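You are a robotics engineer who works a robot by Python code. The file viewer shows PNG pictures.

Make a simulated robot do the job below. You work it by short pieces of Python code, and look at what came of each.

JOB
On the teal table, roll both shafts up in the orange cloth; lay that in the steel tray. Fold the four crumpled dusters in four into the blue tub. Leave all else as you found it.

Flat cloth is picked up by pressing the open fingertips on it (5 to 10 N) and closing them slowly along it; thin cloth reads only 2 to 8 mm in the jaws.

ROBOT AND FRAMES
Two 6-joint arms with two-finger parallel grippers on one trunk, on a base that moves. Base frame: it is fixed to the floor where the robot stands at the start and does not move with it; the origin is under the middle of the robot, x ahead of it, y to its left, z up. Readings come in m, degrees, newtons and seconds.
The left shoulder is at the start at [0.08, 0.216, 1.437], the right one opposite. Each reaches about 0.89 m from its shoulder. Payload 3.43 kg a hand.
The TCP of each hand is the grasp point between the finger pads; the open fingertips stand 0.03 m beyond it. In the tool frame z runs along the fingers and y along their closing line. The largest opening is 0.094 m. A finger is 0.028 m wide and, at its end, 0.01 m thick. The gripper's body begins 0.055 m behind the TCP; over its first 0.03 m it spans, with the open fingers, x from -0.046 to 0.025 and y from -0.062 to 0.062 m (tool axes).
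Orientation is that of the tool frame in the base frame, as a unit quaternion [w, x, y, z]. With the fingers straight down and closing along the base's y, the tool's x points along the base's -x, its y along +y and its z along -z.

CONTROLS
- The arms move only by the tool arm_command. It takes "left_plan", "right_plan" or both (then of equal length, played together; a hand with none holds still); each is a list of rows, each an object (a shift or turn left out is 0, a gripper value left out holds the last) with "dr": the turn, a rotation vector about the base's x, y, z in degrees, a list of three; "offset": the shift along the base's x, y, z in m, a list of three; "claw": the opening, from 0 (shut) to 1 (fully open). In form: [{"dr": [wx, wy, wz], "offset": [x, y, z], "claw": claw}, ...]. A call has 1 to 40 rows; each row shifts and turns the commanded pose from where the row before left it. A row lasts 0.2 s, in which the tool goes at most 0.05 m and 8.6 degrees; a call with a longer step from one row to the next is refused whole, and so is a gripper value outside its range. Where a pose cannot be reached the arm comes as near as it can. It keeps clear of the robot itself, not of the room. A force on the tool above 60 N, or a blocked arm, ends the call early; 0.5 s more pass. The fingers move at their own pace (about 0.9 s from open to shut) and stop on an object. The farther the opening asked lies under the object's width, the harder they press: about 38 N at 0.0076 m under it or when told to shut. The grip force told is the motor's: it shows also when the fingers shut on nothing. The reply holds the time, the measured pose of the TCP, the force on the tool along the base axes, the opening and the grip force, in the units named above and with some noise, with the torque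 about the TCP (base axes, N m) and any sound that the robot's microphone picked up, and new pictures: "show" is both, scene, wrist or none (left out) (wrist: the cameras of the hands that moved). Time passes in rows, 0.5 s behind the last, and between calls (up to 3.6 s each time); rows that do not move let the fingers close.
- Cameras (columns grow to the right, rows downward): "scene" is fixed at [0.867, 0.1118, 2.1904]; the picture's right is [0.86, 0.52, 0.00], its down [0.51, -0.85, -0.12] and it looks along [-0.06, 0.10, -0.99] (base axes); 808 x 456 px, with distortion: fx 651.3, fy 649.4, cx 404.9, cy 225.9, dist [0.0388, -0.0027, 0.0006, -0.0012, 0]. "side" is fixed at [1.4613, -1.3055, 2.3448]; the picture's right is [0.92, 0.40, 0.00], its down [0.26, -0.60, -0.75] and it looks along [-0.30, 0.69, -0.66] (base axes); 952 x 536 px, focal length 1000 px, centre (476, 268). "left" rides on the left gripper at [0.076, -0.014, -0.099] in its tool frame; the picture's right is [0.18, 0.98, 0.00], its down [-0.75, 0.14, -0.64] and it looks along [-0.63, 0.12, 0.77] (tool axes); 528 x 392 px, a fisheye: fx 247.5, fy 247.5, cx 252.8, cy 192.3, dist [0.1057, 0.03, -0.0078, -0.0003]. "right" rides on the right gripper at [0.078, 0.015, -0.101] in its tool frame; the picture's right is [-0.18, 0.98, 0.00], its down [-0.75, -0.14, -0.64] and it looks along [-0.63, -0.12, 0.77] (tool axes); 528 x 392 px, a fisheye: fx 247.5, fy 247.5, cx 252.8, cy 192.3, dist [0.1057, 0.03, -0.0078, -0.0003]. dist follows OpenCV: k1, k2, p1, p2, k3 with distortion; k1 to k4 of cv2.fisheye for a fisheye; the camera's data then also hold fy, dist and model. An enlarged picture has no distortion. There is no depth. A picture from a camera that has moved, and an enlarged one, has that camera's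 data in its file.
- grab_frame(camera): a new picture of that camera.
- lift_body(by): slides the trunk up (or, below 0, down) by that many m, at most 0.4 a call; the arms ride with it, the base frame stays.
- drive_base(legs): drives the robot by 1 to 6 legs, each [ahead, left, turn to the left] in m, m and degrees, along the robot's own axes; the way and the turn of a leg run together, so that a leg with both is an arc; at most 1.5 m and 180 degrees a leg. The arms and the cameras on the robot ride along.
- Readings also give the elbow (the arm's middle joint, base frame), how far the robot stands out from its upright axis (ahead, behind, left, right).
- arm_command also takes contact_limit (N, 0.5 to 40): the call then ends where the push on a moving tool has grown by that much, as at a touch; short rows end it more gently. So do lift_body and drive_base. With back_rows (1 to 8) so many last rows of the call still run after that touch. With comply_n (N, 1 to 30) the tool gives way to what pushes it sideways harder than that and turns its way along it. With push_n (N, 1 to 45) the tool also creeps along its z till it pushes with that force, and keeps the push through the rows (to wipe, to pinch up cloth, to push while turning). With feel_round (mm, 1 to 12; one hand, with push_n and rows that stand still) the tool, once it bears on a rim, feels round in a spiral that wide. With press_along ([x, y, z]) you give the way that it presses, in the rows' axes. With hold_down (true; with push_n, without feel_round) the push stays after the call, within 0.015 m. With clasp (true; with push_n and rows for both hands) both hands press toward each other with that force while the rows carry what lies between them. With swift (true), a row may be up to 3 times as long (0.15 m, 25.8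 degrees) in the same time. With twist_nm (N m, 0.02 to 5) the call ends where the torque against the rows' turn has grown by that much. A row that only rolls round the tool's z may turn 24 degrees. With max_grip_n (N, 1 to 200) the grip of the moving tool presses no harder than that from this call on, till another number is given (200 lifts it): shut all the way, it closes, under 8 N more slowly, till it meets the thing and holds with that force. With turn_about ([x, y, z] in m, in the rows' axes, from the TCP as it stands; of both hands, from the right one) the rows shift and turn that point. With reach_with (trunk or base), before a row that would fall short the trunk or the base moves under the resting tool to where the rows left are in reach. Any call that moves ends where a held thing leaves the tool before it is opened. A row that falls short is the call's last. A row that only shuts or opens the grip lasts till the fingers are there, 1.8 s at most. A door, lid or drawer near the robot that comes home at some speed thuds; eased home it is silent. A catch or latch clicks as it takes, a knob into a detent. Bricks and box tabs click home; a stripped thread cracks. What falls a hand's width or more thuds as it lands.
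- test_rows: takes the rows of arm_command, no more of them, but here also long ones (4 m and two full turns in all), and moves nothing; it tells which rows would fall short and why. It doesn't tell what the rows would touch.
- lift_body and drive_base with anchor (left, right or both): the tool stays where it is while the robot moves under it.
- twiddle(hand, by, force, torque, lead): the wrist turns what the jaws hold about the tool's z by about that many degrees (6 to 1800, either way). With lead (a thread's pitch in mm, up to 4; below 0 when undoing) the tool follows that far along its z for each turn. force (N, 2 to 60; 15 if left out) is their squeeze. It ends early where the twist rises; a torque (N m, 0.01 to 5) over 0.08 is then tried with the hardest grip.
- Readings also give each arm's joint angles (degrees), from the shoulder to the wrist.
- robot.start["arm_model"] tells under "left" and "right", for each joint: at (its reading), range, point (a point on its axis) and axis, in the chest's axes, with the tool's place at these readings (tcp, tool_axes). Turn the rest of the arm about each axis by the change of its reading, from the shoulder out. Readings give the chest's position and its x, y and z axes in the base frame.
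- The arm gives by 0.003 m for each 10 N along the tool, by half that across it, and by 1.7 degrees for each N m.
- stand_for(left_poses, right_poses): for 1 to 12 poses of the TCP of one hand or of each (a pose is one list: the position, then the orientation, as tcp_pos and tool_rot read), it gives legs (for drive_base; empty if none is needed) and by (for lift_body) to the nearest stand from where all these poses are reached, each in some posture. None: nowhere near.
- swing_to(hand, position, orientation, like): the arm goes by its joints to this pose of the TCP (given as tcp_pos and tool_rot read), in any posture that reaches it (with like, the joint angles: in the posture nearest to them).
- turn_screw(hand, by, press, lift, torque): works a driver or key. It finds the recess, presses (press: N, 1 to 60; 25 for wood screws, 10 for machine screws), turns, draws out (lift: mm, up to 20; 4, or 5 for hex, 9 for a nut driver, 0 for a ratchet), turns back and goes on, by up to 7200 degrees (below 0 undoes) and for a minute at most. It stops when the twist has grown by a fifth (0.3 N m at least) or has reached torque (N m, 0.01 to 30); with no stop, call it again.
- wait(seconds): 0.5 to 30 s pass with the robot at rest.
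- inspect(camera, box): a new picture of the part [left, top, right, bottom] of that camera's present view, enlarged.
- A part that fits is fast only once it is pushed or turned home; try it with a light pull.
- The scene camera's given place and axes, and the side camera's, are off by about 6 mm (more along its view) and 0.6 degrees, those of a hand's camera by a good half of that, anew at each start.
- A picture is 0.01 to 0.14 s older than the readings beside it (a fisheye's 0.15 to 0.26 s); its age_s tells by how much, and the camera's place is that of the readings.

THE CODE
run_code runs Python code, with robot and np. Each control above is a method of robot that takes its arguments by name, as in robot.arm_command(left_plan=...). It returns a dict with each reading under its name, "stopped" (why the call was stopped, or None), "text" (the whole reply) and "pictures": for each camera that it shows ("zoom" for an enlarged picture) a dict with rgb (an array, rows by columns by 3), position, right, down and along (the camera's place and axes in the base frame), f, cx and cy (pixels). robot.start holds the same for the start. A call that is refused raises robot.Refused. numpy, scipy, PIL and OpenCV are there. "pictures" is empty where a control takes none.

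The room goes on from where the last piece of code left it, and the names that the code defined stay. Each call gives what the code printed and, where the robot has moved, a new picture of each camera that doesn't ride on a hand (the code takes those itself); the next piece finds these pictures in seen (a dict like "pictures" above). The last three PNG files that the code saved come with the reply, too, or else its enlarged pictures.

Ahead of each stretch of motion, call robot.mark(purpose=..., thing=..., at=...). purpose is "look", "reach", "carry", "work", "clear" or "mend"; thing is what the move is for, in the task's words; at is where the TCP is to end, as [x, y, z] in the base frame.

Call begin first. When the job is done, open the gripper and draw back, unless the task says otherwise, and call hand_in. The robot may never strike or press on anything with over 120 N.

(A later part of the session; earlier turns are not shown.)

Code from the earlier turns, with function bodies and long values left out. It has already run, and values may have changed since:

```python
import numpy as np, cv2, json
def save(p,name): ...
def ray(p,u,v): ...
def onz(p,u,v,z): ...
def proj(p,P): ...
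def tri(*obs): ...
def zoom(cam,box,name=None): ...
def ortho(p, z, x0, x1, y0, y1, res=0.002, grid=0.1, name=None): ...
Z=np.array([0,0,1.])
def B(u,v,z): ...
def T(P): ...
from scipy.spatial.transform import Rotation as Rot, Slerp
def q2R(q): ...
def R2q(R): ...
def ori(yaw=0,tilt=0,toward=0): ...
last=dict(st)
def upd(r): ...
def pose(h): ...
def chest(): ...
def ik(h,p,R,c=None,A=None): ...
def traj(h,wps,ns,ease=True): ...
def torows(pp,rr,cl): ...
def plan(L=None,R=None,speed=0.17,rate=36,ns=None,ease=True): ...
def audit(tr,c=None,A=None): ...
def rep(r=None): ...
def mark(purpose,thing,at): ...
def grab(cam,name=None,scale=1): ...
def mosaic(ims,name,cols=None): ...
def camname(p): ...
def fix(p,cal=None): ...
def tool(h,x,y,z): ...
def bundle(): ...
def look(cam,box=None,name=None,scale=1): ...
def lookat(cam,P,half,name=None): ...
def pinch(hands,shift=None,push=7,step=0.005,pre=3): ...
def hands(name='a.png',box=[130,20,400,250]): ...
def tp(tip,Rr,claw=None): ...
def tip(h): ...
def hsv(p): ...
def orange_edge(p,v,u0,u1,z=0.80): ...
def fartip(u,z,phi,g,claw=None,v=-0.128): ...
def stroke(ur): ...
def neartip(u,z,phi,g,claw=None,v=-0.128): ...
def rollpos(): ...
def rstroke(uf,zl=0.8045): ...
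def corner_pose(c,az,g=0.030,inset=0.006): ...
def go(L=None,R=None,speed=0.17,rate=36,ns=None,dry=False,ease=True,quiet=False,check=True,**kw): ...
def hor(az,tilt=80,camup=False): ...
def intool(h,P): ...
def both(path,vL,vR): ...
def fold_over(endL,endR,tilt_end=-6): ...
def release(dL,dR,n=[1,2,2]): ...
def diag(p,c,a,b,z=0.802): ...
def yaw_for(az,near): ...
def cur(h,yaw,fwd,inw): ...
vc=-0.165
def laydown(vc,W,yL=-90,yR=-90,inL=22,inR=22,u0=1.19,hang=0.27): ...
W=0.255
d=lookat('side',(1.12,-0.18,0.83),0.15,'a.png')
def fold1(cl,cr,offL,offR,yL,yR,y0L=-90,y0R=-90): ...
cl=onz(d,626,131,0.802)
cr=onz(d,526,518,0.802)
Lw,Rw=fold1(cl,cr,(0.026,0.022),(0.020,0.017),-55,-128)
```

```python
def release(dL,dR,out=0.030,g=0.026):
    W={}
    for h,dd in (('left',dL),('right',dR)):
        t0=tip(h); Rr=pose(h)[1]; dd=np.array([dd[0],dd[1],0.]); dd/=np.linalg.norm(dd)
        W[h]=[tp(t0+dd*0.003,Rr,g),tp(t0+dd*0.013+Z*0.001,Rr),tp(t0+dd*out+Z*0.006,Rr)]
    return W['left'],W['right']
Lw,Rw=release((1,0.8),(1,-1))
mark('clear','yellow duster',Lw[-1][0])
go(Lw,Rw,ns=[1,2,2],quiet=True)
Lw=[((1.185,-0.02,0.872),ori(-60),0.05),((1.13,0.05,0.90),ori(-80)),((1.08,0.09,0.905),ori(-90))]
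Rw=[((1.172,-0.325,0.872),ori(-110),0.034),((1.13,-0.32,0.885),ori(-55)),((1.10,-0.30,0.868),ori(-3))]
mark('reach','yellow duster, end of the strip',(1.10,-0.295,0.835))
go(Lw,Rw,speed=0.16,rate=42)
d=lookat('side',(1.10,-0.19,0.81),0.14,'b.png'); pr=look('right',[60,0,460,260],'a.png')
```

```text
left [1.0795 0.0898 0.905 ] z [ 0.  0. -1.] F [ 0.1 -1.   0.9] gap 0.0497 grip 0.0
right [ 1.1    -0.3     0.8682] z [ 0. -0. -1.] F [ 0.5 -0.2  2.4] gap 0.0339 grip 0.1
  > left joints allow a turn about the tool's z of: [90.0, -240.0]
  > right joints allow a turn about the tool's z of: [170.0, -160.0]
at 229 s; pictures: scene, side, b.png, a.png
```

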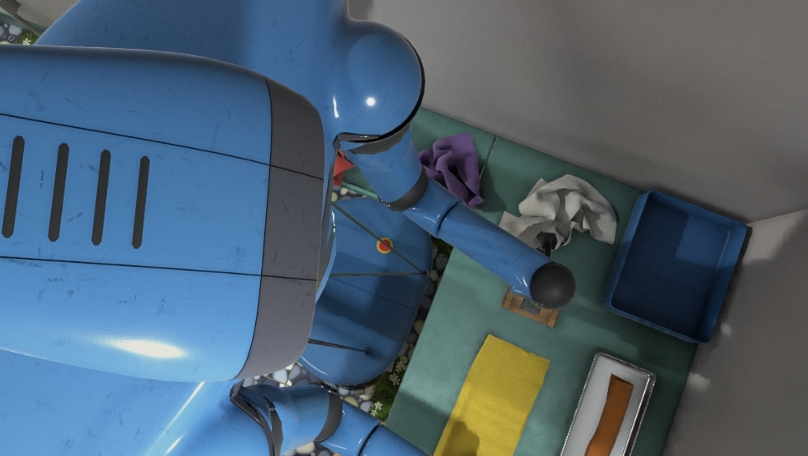

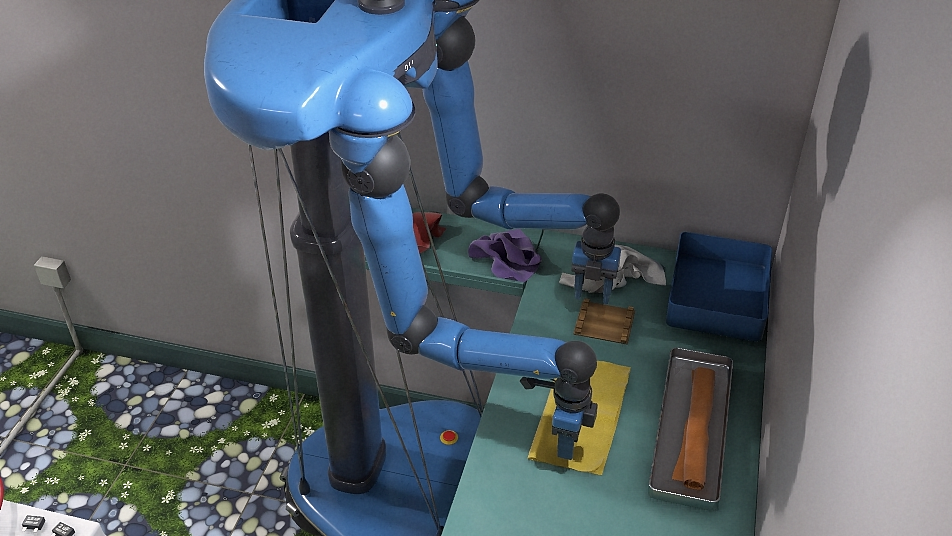

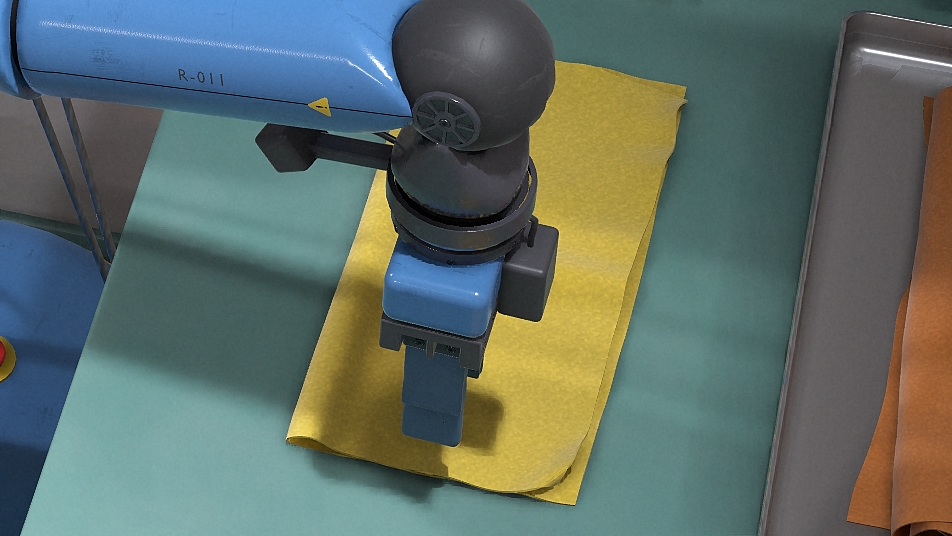

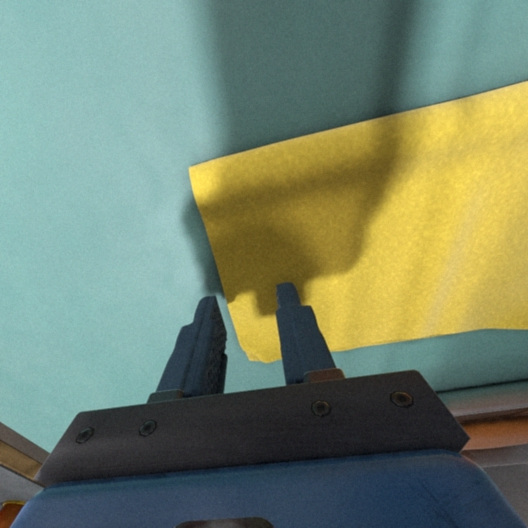

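```python
s=lookat('scene',(1.10,-0.08,0.81),0.12)
def mask_col(p,col):
    H=hsv(p).astype(int); h,s_,v=H[...,0],H[...,1],H[...,2]
    return {'yellow':(h>18)&(h<36)&(s_>110),'red':((h<8)|(h>172))&(s_>100),'purple':(h>120)&(h<150)&(s_>60),'grey':(s_<35)&(v>60)}[col]
nl=onz(fix(seen['scene']),489,334,0.806); nr=onz(d,287,438,0.806); fr=onz(d,575,505,0.802); fl=onz(d,686,87,0.802); mr=onz(d,430,478,0.803)
print(nl,fl,nr,fr,mr)
ax=(nl+fl-nr-fr); ax[2]=0; ax/=np.linalg.norm(ax); yaw=np.degrees(np.arctan2(-ax[0],ax[1])); print(yaw)
G=0.034
mid=(nr+fr)/2; pp_=mid+ax*((mr-mid)@ax)+ax*(0.007+G/2)
go(R=[((pp_[0],pp_[1],0.837),ori(yaw))],speed=0.07,quiet=True)
pinch(['right'],{'right':ax*0.006},push=9)
pr=look('right',[130,0,400,230],'a.png')
t0=tip('right')
mark('work','yellow duster, second fold',(t0[0],-0.05,0.84))
go(R=[tp(t0+ax*0.012+Z*0.04,ori(yaw))],speed=0.08)
d=lookat('side',(1.10,-0.26,0.82),0.08,'b.png')
```

```text
[ 1.0478 -0.0204  0.806 ] [ 1.1858 -0.0273  0.802 ] [ 1.0278 -0.318   0.806 ] [ 1.1722 -0.3195  0.802 ] [ 1.1006 -0.322   0.803 ]
-3.2660676892573743
left [1.0791 0.0897 0.905 ] z [ 0.  0. -1.] F [ 0.  -1.   0.8] gap 0.0497 grip 0.0
right [ 1.1016 -0.293   0.8325] z [ 0. -0. -1.] F [-1.9 -3.1  8.9] gap 0.0 grip 0.6
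  > right joints allow a turn about the tool's z of: [170.0, -160.0]
left [1.0797 0.0899 0.9048] z [ 0.  0. -1.] F [-0.1 -1.1  0.4] gap 0.0497 grip 0.2
right [ 1.102  -0.2803  0.8696] z [-0.  0. -1.] F [-0.6  0.1  1.4] gap 0.0 grip 0.1
  > right joints allow a turn about the tool's z of: [170.0, -170.0]
at 234 s; pictures: scene, side, a.png, b.png
```

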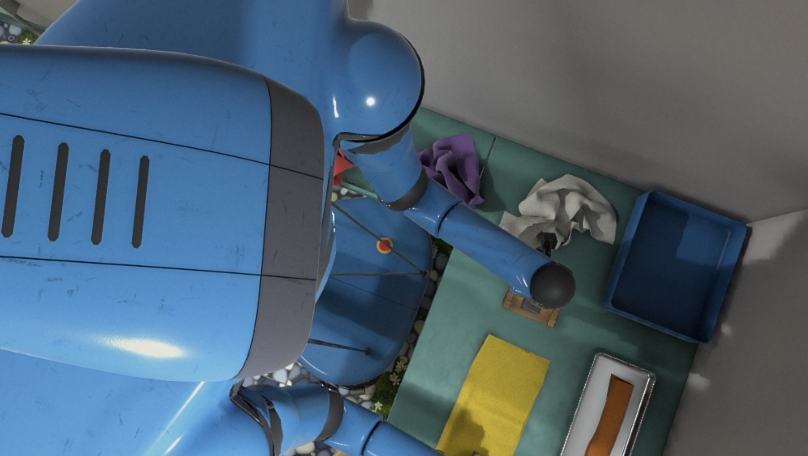

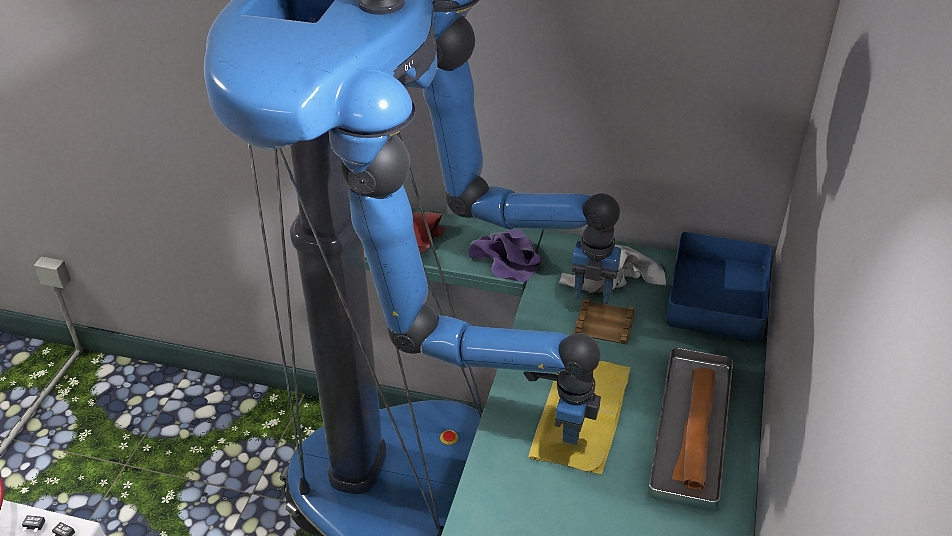

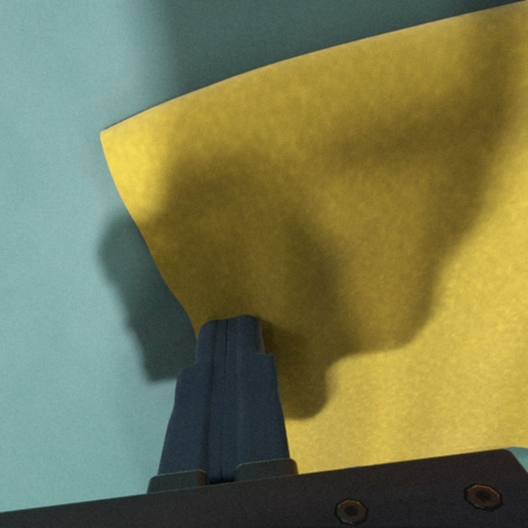

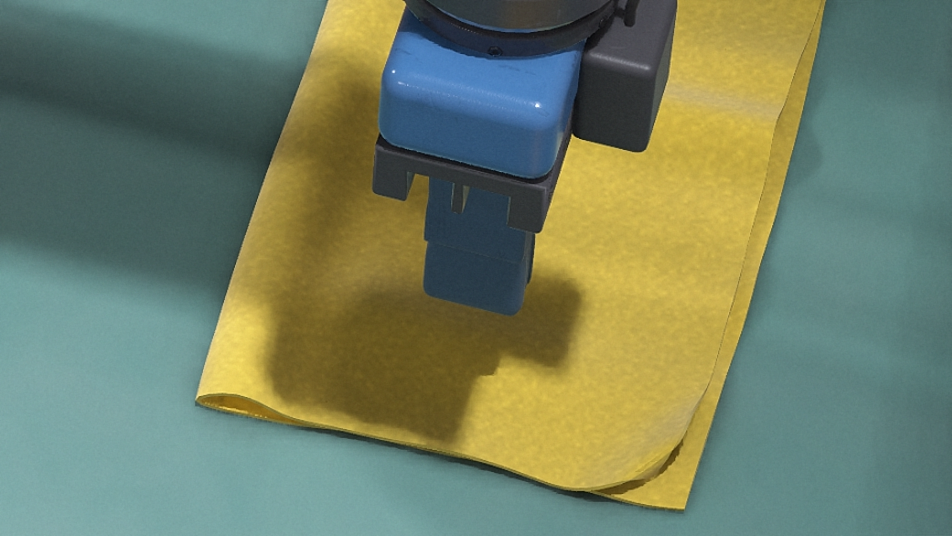

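```python
def sweep(h,dv,yaw,push=8,step=0.005,t0=2.5,t1=5.5):
    """close with the inner finger still; the hand leans so the outer finger stays on the table"""
    g=last[h+'_finger_gap']; n=int(np.ceil((g-0.004)/step)); az=np.degrees(np.arctan2(dv[1],dv[0]))
    T0=tip(h); P=[pose(h)[0]]; Rs=[pose(h)[1]]; cl=[None]
    for i in range(3): P.append(P[0]); Rs.append(Rs[0]); cl.append(None)
    for i in range(1,n+3):
        f=np.clip((i-1)/n,0,1); Rr=Rot.from_rotvec(np.array([np.sin(np.radians(az)),-np.cos(np.radians(az)),0])*np.radians((t1-t0)*f))*Rs[0]
        P.append(tp(T0+dv*(g/2-0.003)*f,Rr)[0]); Rs.append(Rr)
        cl.append(g+(0.004-g)*i/n if i<n else (0 if i==n else None))
    r=upd(robot.arm_command(push_n=push,**{h+'_plan':torows(np.array(P),Rot.concatenate(Rs),cl)})); rep(r); return r
mr=onz(d,370,441,0.803); print(mr)
G=0.05; az=np.degrees(np.arctan2(ax[1],ax[0]))
e0=nr+(fr-nr)*0.44; e0=e0+ax*((mr-e0)@ax); pp_=e0+ax*(G/2-0.005); pp_[2]=0.808
mark('reach','yellow duster, end of the strip',pp_+Z*0.025)
go(R=[tp(pp_+Z*0.02,ori(yaw,2.5,az),G),tp(pp_,ori(yaw,2.5,az))],ns=[2,2],quiet=True)
sweep('right',ax,yaw)
pr=look('right',[130,0,400,230],'a.png'); d=lookat('side',(1.10,-0.26,0.82),0.08,'b.png')
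```

```text
[ 1.0798 -0.3165  0.803 ]
left [1.0792 0.0898 0.9048] z [ 0.  0. -1.] F [ 0.  -1.2  0.4] gap 0.0497 grip 0.0
right [ 1.0942 -0.2781  0.8317] z [ 0.01  0.09 -1.  ] F [-0.9 -2.4  8.6] gap 0.0031 grip 38.3
  > right joints allow a turn about the tool's z of: [170.0, -160.0]
at 239 s; pictures: scene, side, a.png, b.png
```

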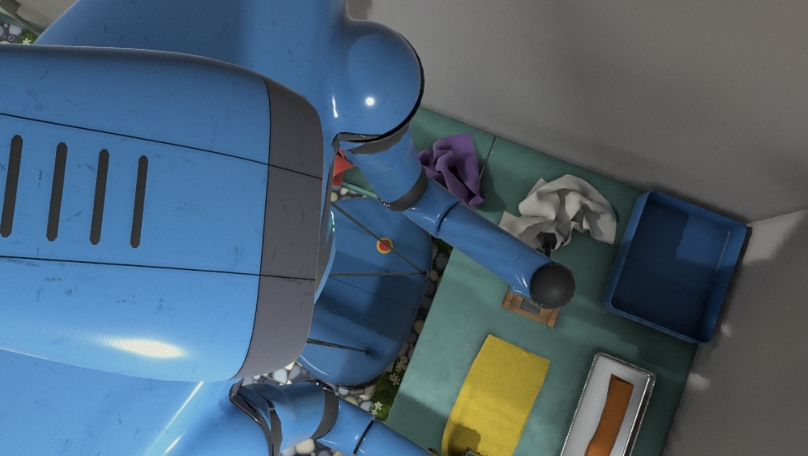

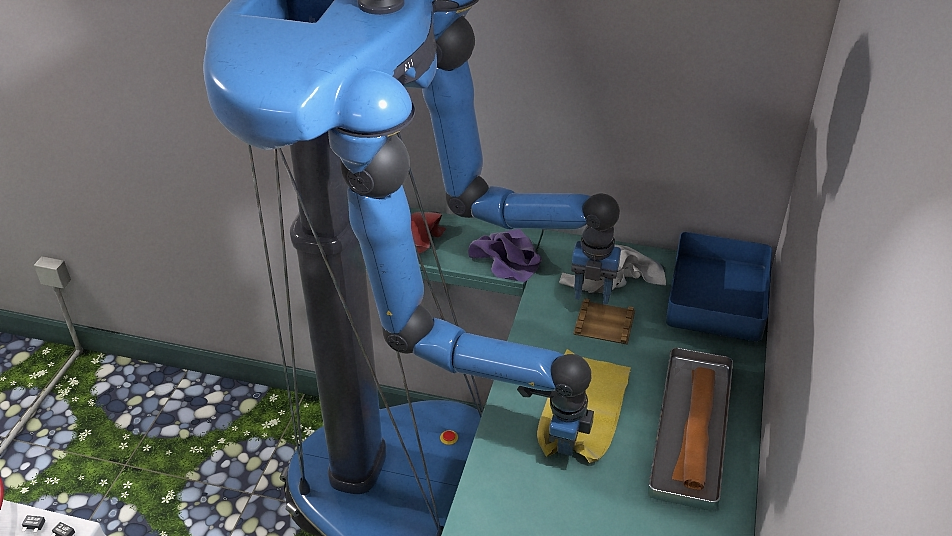

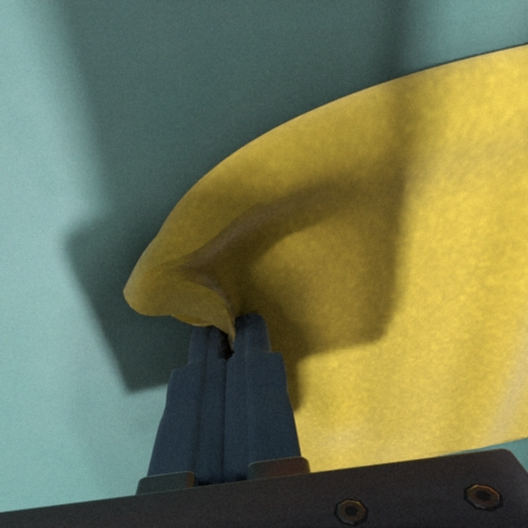

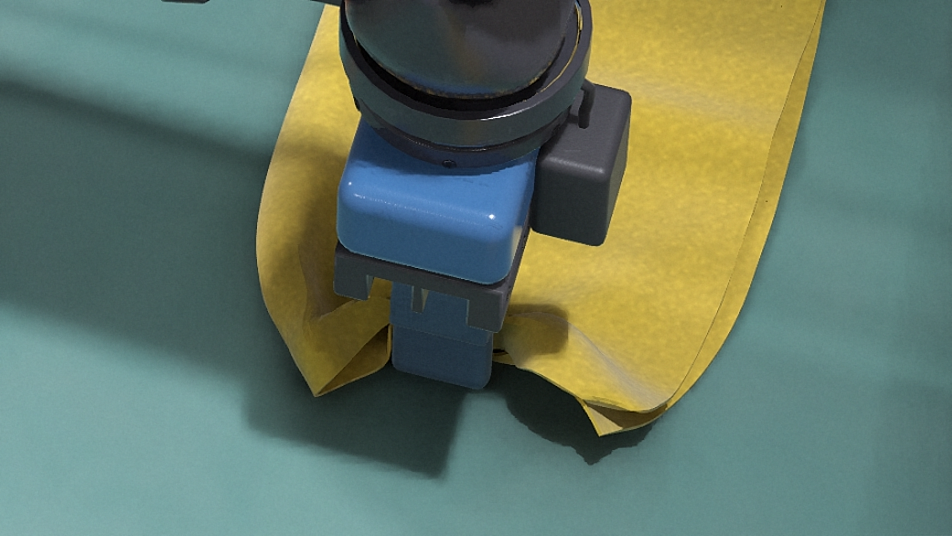

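```python
t0=tip('right')
mark('work','yellow duster, second fold',(t0[0],-0.05,0.84))
go(R=[tp(t0+ax*0.02+Z*0.06,ori(yaw,3,az))],speed=0.09)
d=lookat('side',(1.10,-0.24,0.83),0.09,'b.png'); pr=look('right',[100,0,430,250],'a.png')
```

```text
left [1.0797 0.0899 0.9048] z [ 0.  0. -1.] F [-0.1 -1.3  0.4] gap 0.0497 grip 0.1
right [ 1.0955 -0.2557  0.8893] z [ 0.    0.06 -1.  ] F [-0.8  0.   1.4] gap 0.0031 grip 38.1
  > right joints allow a turn about the tool's z of: [170.0, -170.0]
at 240 s; pictures: scene, side, b.png, a.png
```

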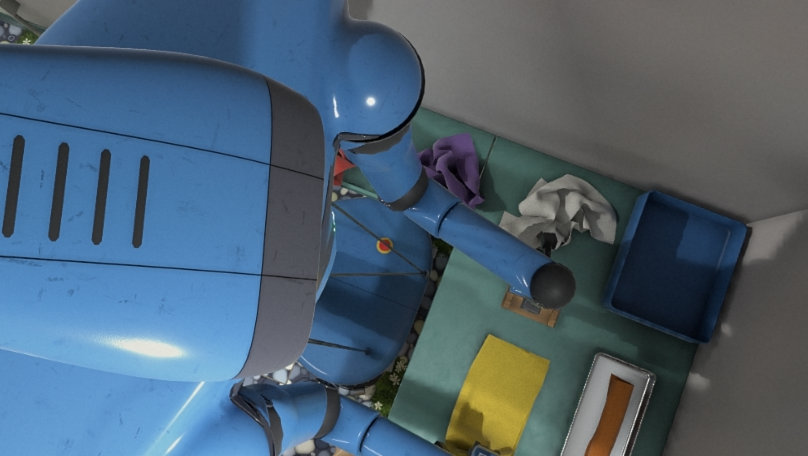

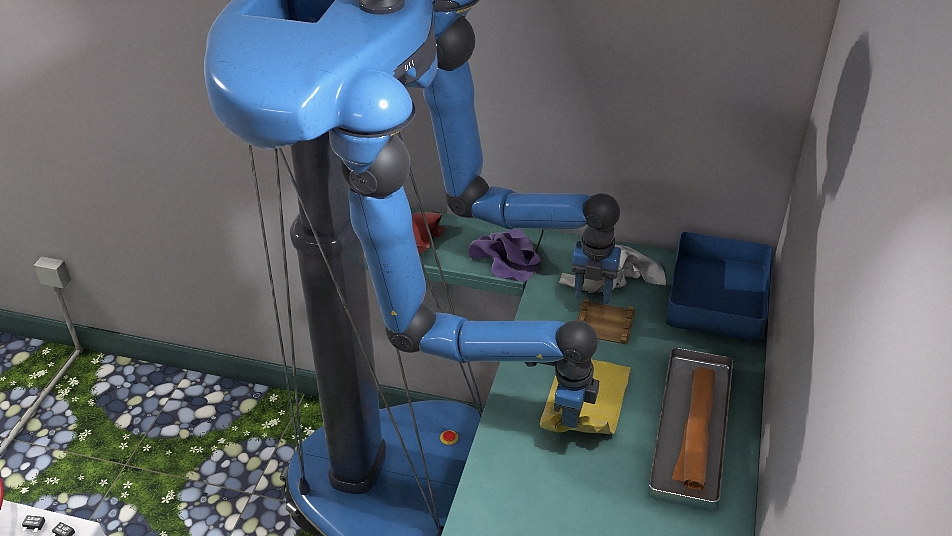

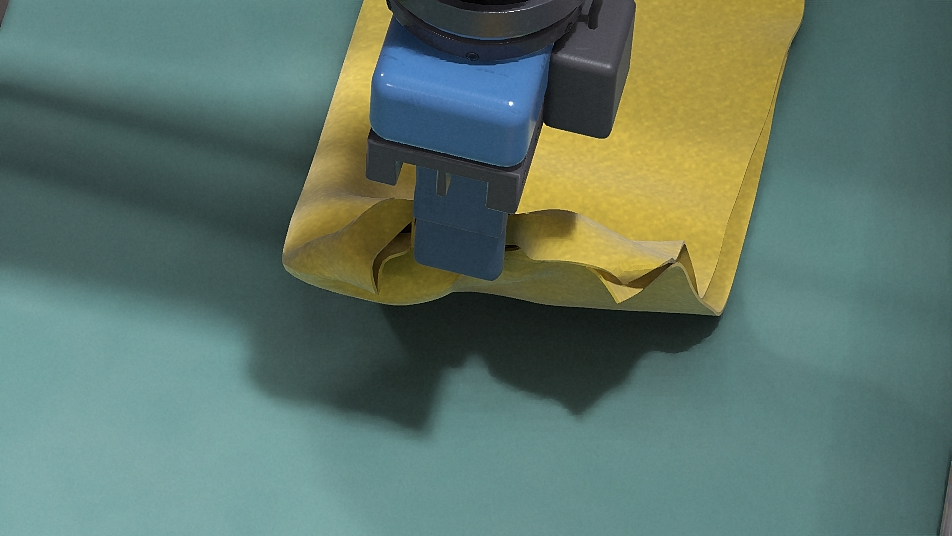

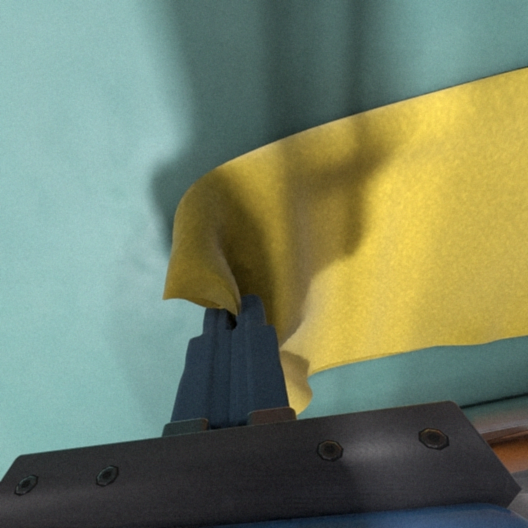

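```python
e1=nl+(fl-nl)*0.44; t0=tip('right'); end=e1-ax*0.040; print(e1,end)
def fold2_path(t0,end,yaw,az,zs=(0.895,0.903,0.878,0.835,0.816),fs=(0.2,0.45,0.75,0.95,1.0),ts=(0,8,18,27,30)):
    w=[]
    for f,z,t in zip(fs,zs,ts):
        q=t0+(end-t0)*f; q[2]=z; w.append(tp(q,ori(yaw,t,az+180)))
    return w
Rw=fold2_path(t0,end,yaw,az)
l0=pose('left')[0]; l1=np.array([0.99,0.19,0.915])
Lw=[(l0+(l1-l0)*f,) for f in (0.25,0.55,0.85,0.97,1.0)]
go(Lw,Rw,speed=[0.12,0.13,0.13,0.12,0.07])
d=lookat('side',(1.11,-0.10,0.82),0.09,'b.png'); pr=look('right',[60,0,460,260],'a.png')
```

```text
[ 1.1085 -0.0234  0.8042] [ 1.1062 -0.0633  0.8042]
left n 14 jmin [ -15.  -14.  108.   -0. -112.  -91.] jmax [   1.    2.  126.   -0. -110.  -75.] short 0.000 elbow zmin 1.033 vmax 0.186 wrist vmax 0.190 umax 1.080 zmin 1.110
right n 14 jmin [ -38.    1.   65.  -23. -116.    1.] jmax [   4.   22.  110.    4. -107.   39.] short 0.000 elbow zmin 1.036 vmax -0.142 wrist vmax 0.054 umax 1.113 zmin 1.020
[3 3 3 3 2]
Traceback (most recent call last):
  File "code82", line 11, in <module>
    go(Lw,Rw,speed=[0.12,0.13,0.13,0.12,0.07])
    ~~^^^^^^^^^^^^^^^^^^^^^^^^^^^^^^^^^^^^^^^^
  File "code48", line 13, in go
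    audit(tr); print(n_); raise RuntimeError('NOT MOVED: '+t+str(bad))
                          ^^^^^^^^^^^^^^^^^^^^^^^^^^^^^^^^^^^^^^^^^^^^
RuntimeError: NOT MOVED: right hand would fall short: row 6 (row 6: joint 5 at its end (1 is at the shoulder); short by 0.01 m and 1.0 degrees; no clear posture reaches the last pose from here; it does with the base 0.071 m ahead and 0.071 to the left; it does with the tool turned by [10.0, 10.0, -5.0] degrees about the base axes; with reach_with the robot looks for a place from which the rows are in reach)[]
at 240 s; pictures: scene, side
```

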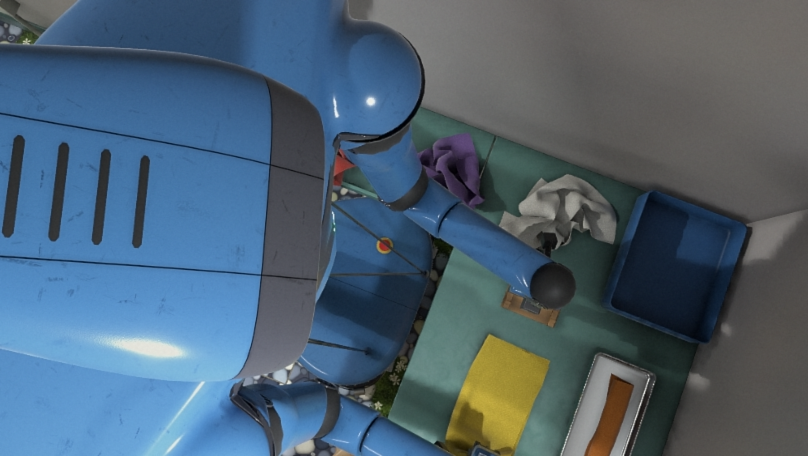

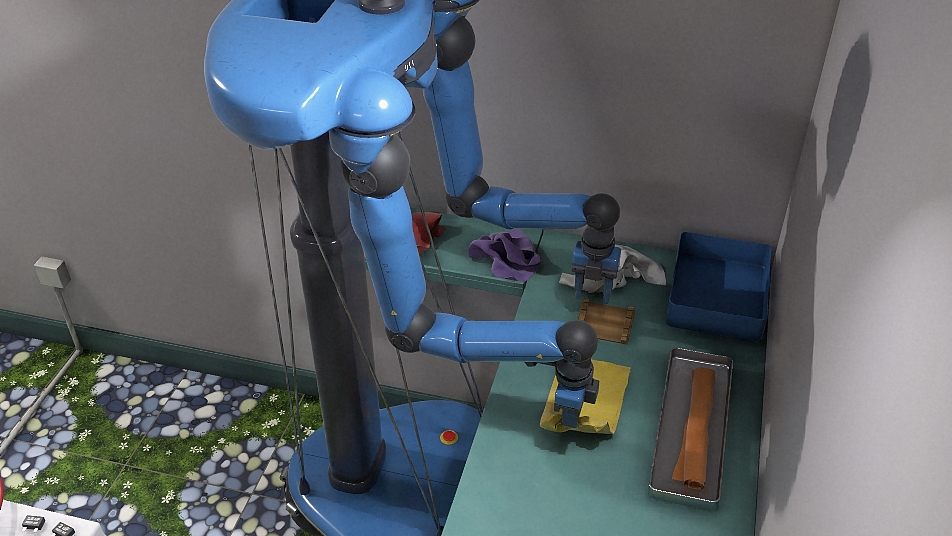

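```python
import inspect as _i
print(pose('left'),pose('right'))
look('scene',[150,100,650,456],'a.png',2)
```

```text
(array([1.0797, 0.0899, 0.9048]), Rotation.from_matrix(array([[-0.0002,  1.    ,  0.    ],
                            [ 1.    ,  0.0002,  0.    ],
                            [ 0.    ,  0.    , -1.    ]]))) (array([ 1.0955, -0.2557,  0.8893]), Rotation.from_matrix(array([[-0.9985,  0.0549,  0.0008],
                            [ 0.0548,  0.9964,  0.0643],
                            [ 0.0027,  0.0642, -0.9979]])))
at 240 s; pictures: a.png
```

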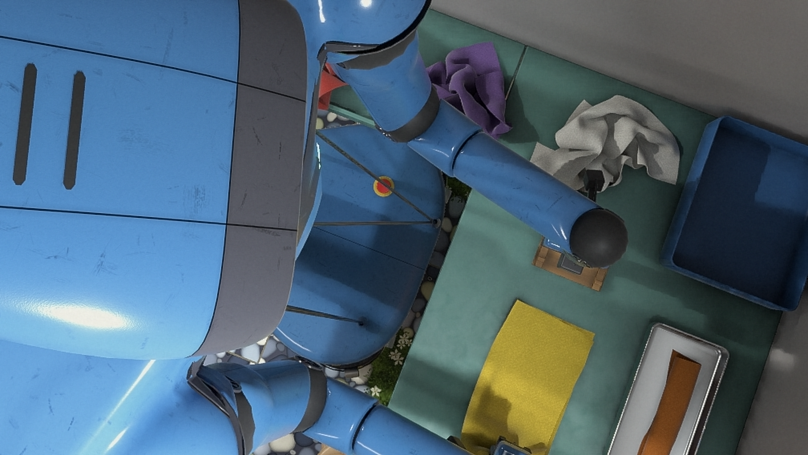

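```python
print(end,yaw,az,ax,tip('right'))
lookat('side',(1.1,-0.17,0.83),0.16,'b.png')
p=look('right',None,'c.png',2)
```

```text
[ 1.1062 -0.0633  0.8042] -3.2660676892573743 86.73393231074262 [0.057  0.9984 0.    ] [ 1.0955 -0.2538  0.8594]
at 240 s; pictures: b.png, c.png
```

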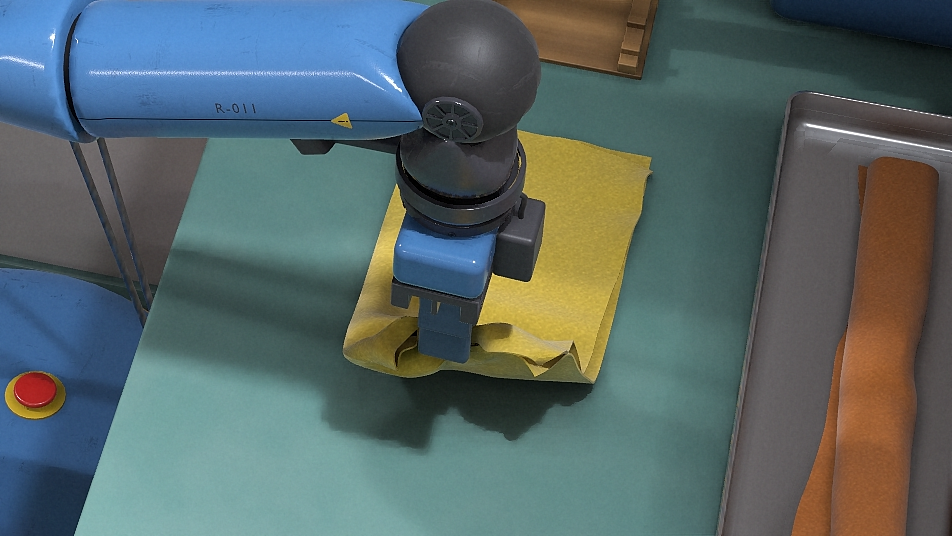

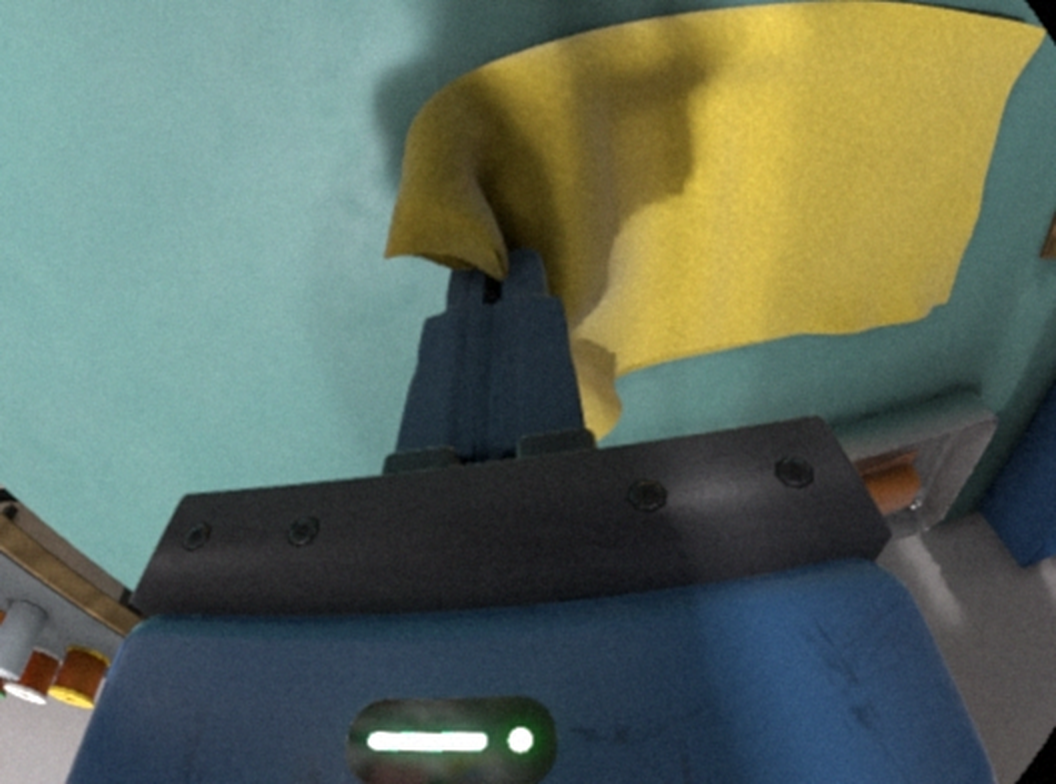

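```python
t0=tip('right')
for ts in [(0,0,5,10,12),(0,3,10,16,20),(0,5,12,20,24)]:
    w=fold2_path(t0,end,yaw,az,zs=(0.892,0.90,0.876,0.835,0.816),ts=ts)
    Lw=[(np.array([1.02,0.15,0.915]),ori(-90),0.05)]
    tr,n_=plan(Lw,w,0.14,36,None,True)
    args={h+'_plan':torows(*t)[:40] for h,t in tr.items()}
    print(ts,n_,robot.test_rows(**args)['text'][:400])
    print([round(ik('right',p_,r_)['j'][4]) for p_,r_ in zip(tr['right'][0],tr['right'][1])])
```

```text
Traceback (most recent call last):
  File "code85", line 6, in <module>
    tr,n_=plan(Lw,w,0.14,36,None,True)
          ~~~~^^^^^^^^^^^^^^^^^^^^^^^^
  File "code7", line 72, in plan
    ns[i]=max(ns[i],int(np.ceil(np.linalg.norm(p2-p)/(sp[i]*0.2)-1e-6)),int(np.ceil(np.degrees((R2*Rr.inv()).magnitude())/(rate*0.2)-1e-6)))
              ~~^^^
IndexError: index 1 is out of bounds for axis 0 with size 1
at 240 s; pictures: none, as the robot has not moved
```

```python
from scipy.spatial.transform import Slerp
def split(h,wp,n,fr=None):
    p0,R0=pose(h); p1,R1,c=wp; S=Slerp([0,1],Rot.concatenate([R0,R1]))
    fr=fr if fr is not None else [(i+1)/n for i in range(n)]
    return [(p0+(np.array(p1)-p0)*f,S(f),c) for f in fr]
def test(L=None,R=None,speed=0.17,rate=36,ns=None):
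    tr,n_=plan(L,R,speed,rate,ns,True); args={h+'_plan':torows(*t)[:40] for h,t in tr.items()}
    print(n_,robot.test_rows(**args)['text'][:500])
    for h in tr:
        ks=[ik(h,p_,r_) for p_,r_ in zip(tr[h][0],tr[h][1])]
        J=np.array([k['j'] for k in ks]); print(h,'jmin',J.min(0).round(),'jmax',J.max(0).round(),'elbow vmax %.3f zmin %.3f'%(max(k['elbow'][1] for k in ks),min(k['elbow'][2] for k in ks)),'wrist vmax %.3f'%max(k['wrist'][1] for k in ks))
t0=tip('right')
for ts in [(0,0,5,10,12),(0,3,10,16,20),(0,5,12,20,24)]:
    w=fold2_path(t0,end,yaw,az,zs=(0.892,0.90,0.876,0.835,0.816),ts=ts)
    Lw=split('left',(np.array([1.02,0.17,0.915]),ori(-90),0.05),5,[0.35,0.7,0.95,1,1])
    print(ts); test(Lw,w,0.14)
```

```text
(0, 0, 5, 10, 12)
[2 2 3 3 1] every row is in reach
left jmin [ -15.   -9.  108.   -0. -112.  -87.] jmax [  -3.    2.  122.   -0. -110.  -75.] elbow vmax 0.186 zmin 1.033 wrist vmax 0.170
right jmin [ -32.    1.   82.  -10. -114.    1.] jmax [   4.   13.  110.    4. -102.   34.] elbow vmax -0.183 zmin 1.036 wrist vmax -0.015
(0, 3, 10, 16, 20)
[2 2 3 3 1] every row is in reach
left jmin [ -15.   -9.  108.   -0. -112.  -87.] jmax [  -3.    2.  122.   -0. -110.  -75.] elbow vmax 0.186 zmin 1.033 wrist vmax 0.170
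right jmin [ -35.    1.   76.  -16. -115.    1.] jmax [   4.   17.  110.    4. -104.   36.] elbow vmax -0.166 zmin 1.036 wrist vmax 0.017
(0, 5, 12, 20, 24)
[2 2 3 3 1] every row is in reach
left jmin [ -15.   -9.  108.   -0. -112.  -87.] jmax [  -3.    2.  122.   -0. -110.  -75.] elbow vmax 0.186 zmin 1.033 wrist vmax 0.170
right jmin [ -36.    1.   72.  -19. -115.    1.] jmax [   4.   19.  110.    4. -105.   37.] elbow vmax -0.157 zmin 1.036 wrist vmax 0.032
at 240 s; pictures: scene, side
```

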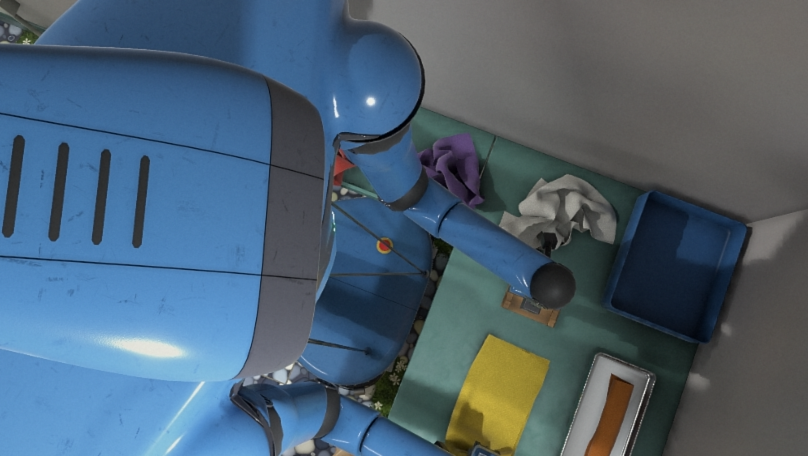

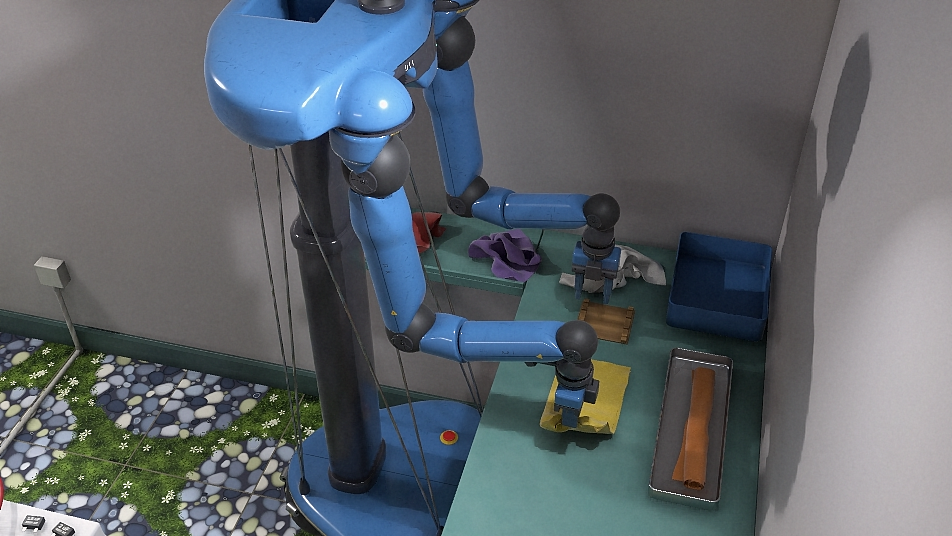

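```python
w=fold2_path(tip('right'),end,yaw,az,zs=(0.892,0.90,0.876,0.835,0.816),ts=(0,3,10,16,20))
Lw=split('left',(np.array([1.04,0.14,0.915]),ori(-90),0.05),5,[0.35,0.7,0.95,1,1])
mark('work','yellow duster',w[-1][0])
go(L=Lw,R=w,speed=0.14)
ps=lookat('side',(1.1,-0.1,0.82),0.12,'a.png')
pl,pr=hands('b.png',[60,0,460,330])
pc=lookat('scene',(1.1,-0.1,0.82),0.14,'c.png')
```

```text
left [1.04   0.1397 0.9149] z [ 0.  0. -1.] F [-0.6  0.4  1.5] gap 0.0497 grip 0.0
right [ 1.1058 -0.053   0.8437] z [-0.02 -0.34 -0.94] F [-0.6 -1.3  2.2] gap 0.0029 grip 37.7
  > left joints allow a turn about the tool's z of: [90.0, -180.0]
  > right joints allow a turn about the tool's z of: [130.0, -200.0]
b.png tile 528 528
at 243 s; pictures: scene, side, a.png, b.png, c.png
```

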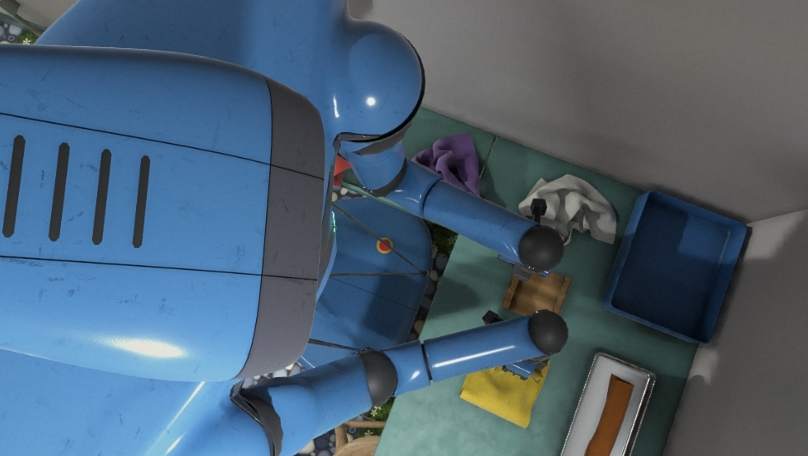

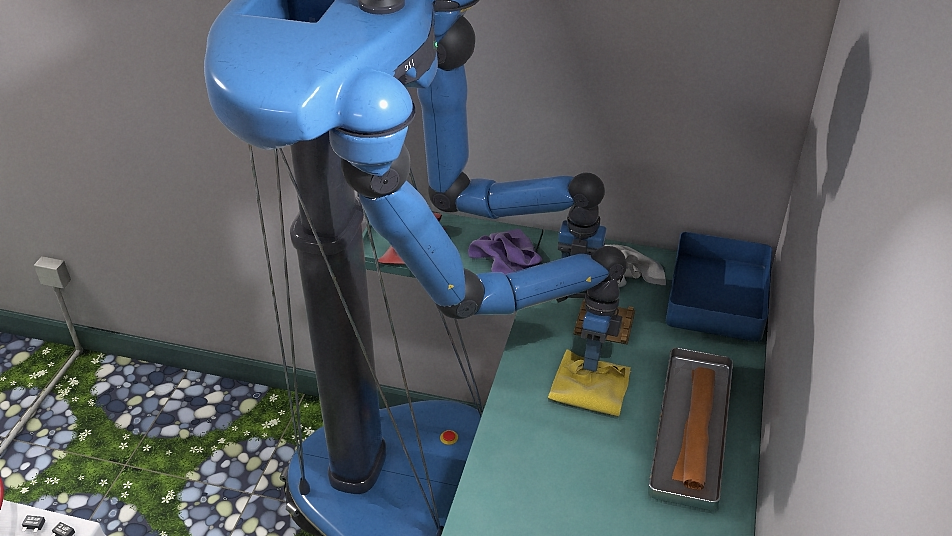

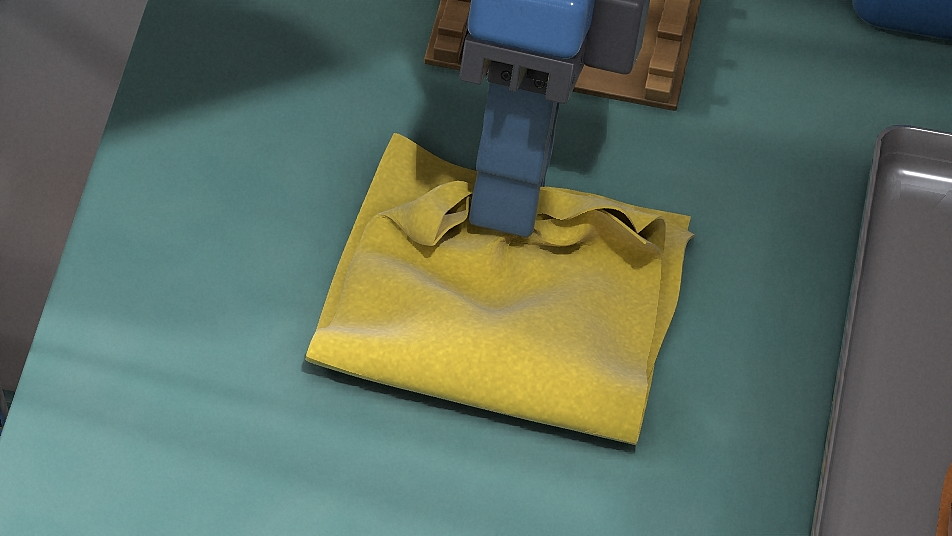

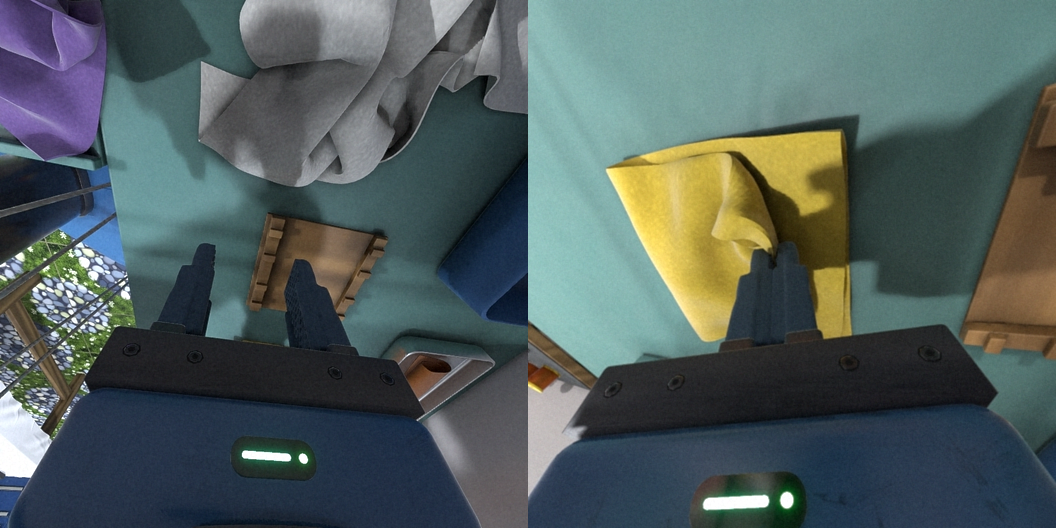

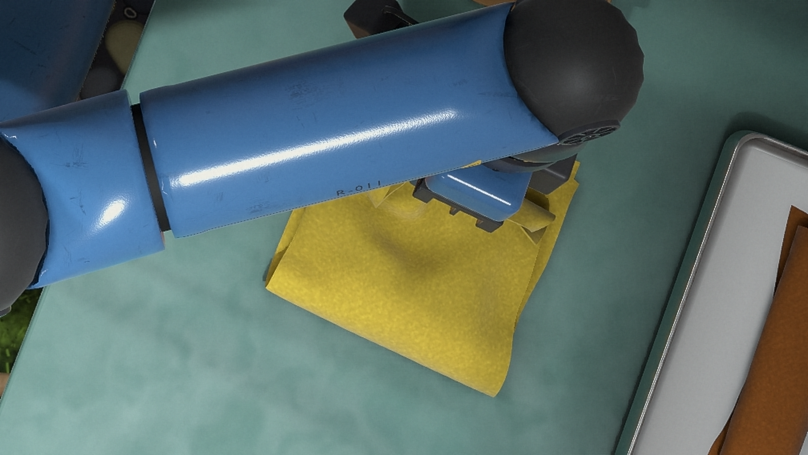

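```python
t0=tip('right')
w=[tp(t0+ax*0.001+Z*0.000,ori(yaw,10,az+180),0.03),tp(np.array([*(t0+ax*0.003)[:2],0.814]),ori(yaw,3,az),None)]
mark('clear','yellow duster',w[-1][0])
go(R=w,ns=[3,2])
ps=lookat('side',(1.1,-0.1,0.82),0.10,'a.png')
pr=look('right',[130,60,400,260],'b.png')
```

```text
left [1.04   0.1392 0.9151] z [ 0.  0. -1.] F [-0.2  0.   0.9] gap 0.0497 grip 0.0
right [ 1.1049 -0.0621  0.8446] z [ 0.01  0.05 -1.  ] F [1.8 1.5 1.5] gap 0.0299 grip 0.0
  > right joints allow a turn about the tool's z of: [140.0, -200.0]
at 245 s; pictures: scene, side, a.png, b.png
```

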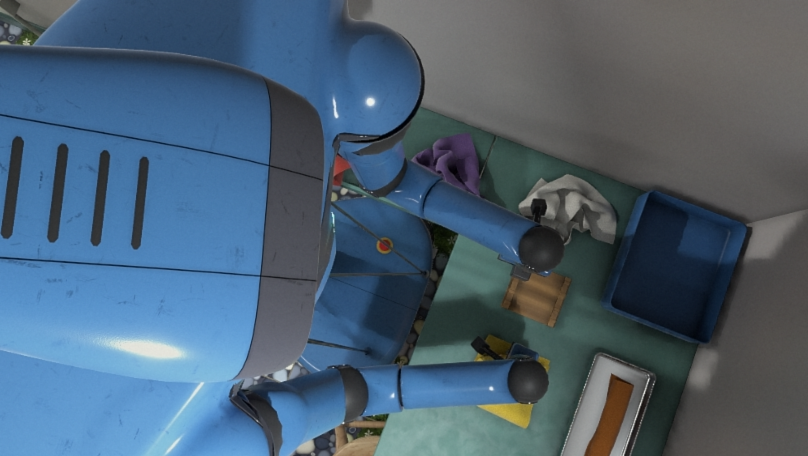

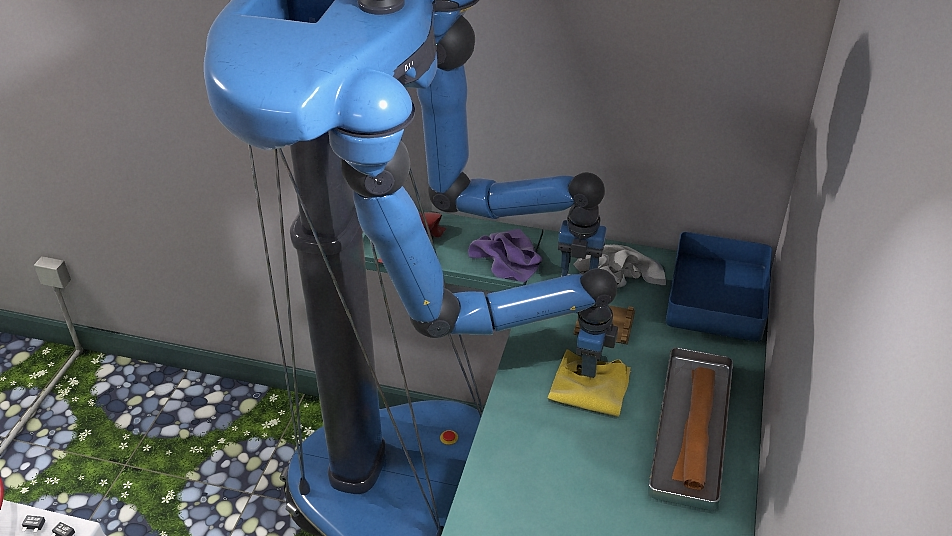

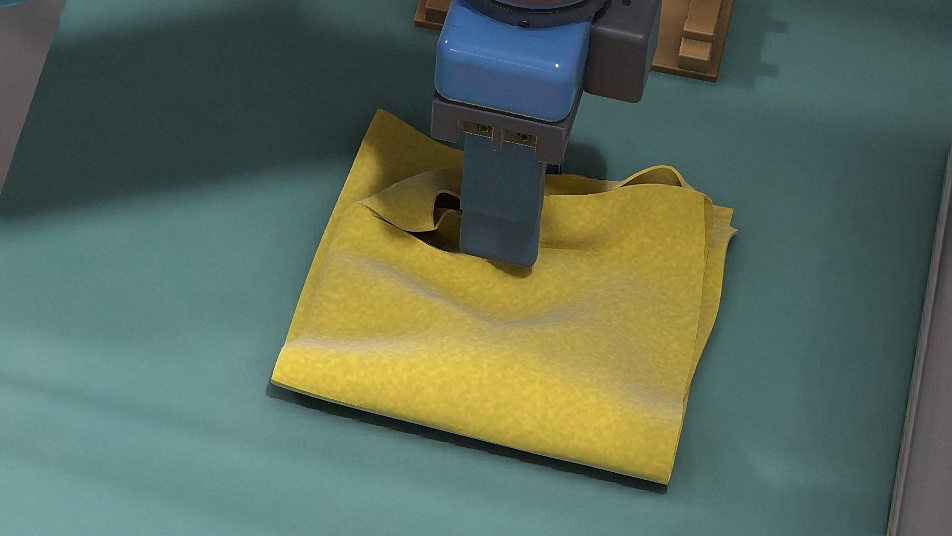

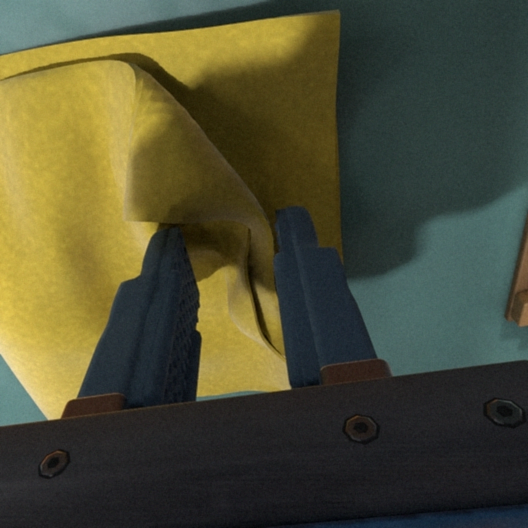

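```python
print(tri((pr,128,222),(ps,424,237)))
print(tri((pr,135,68),(ps,358,203)))
print(tri((pr,248,227),(ps,436,225)))
print(tri((pr,338,12),(ps,378,110)))
print(tip('right'))
pz=lookat('side',(1.08,-0.07,0.82),0.05,'a.png')
```

```text
(array([ 1.0791, -0.0892,  0.8226]), np.float64(0.0018133738912659296))
(array([ 1.0473, -0.0723,  0.8145]), np.float64(0.0022551886654025256))
(array([ 1.0879, -0.0599,  0.8082]), np.float64(0.011493177582074104))
(array([ 1.047 , -0.0195,  0.812 ]), np.float64(0.0004904863307216561))
[ 1.1052 -0.0606  0.8146]
at 245 s; pictures: a.png
```

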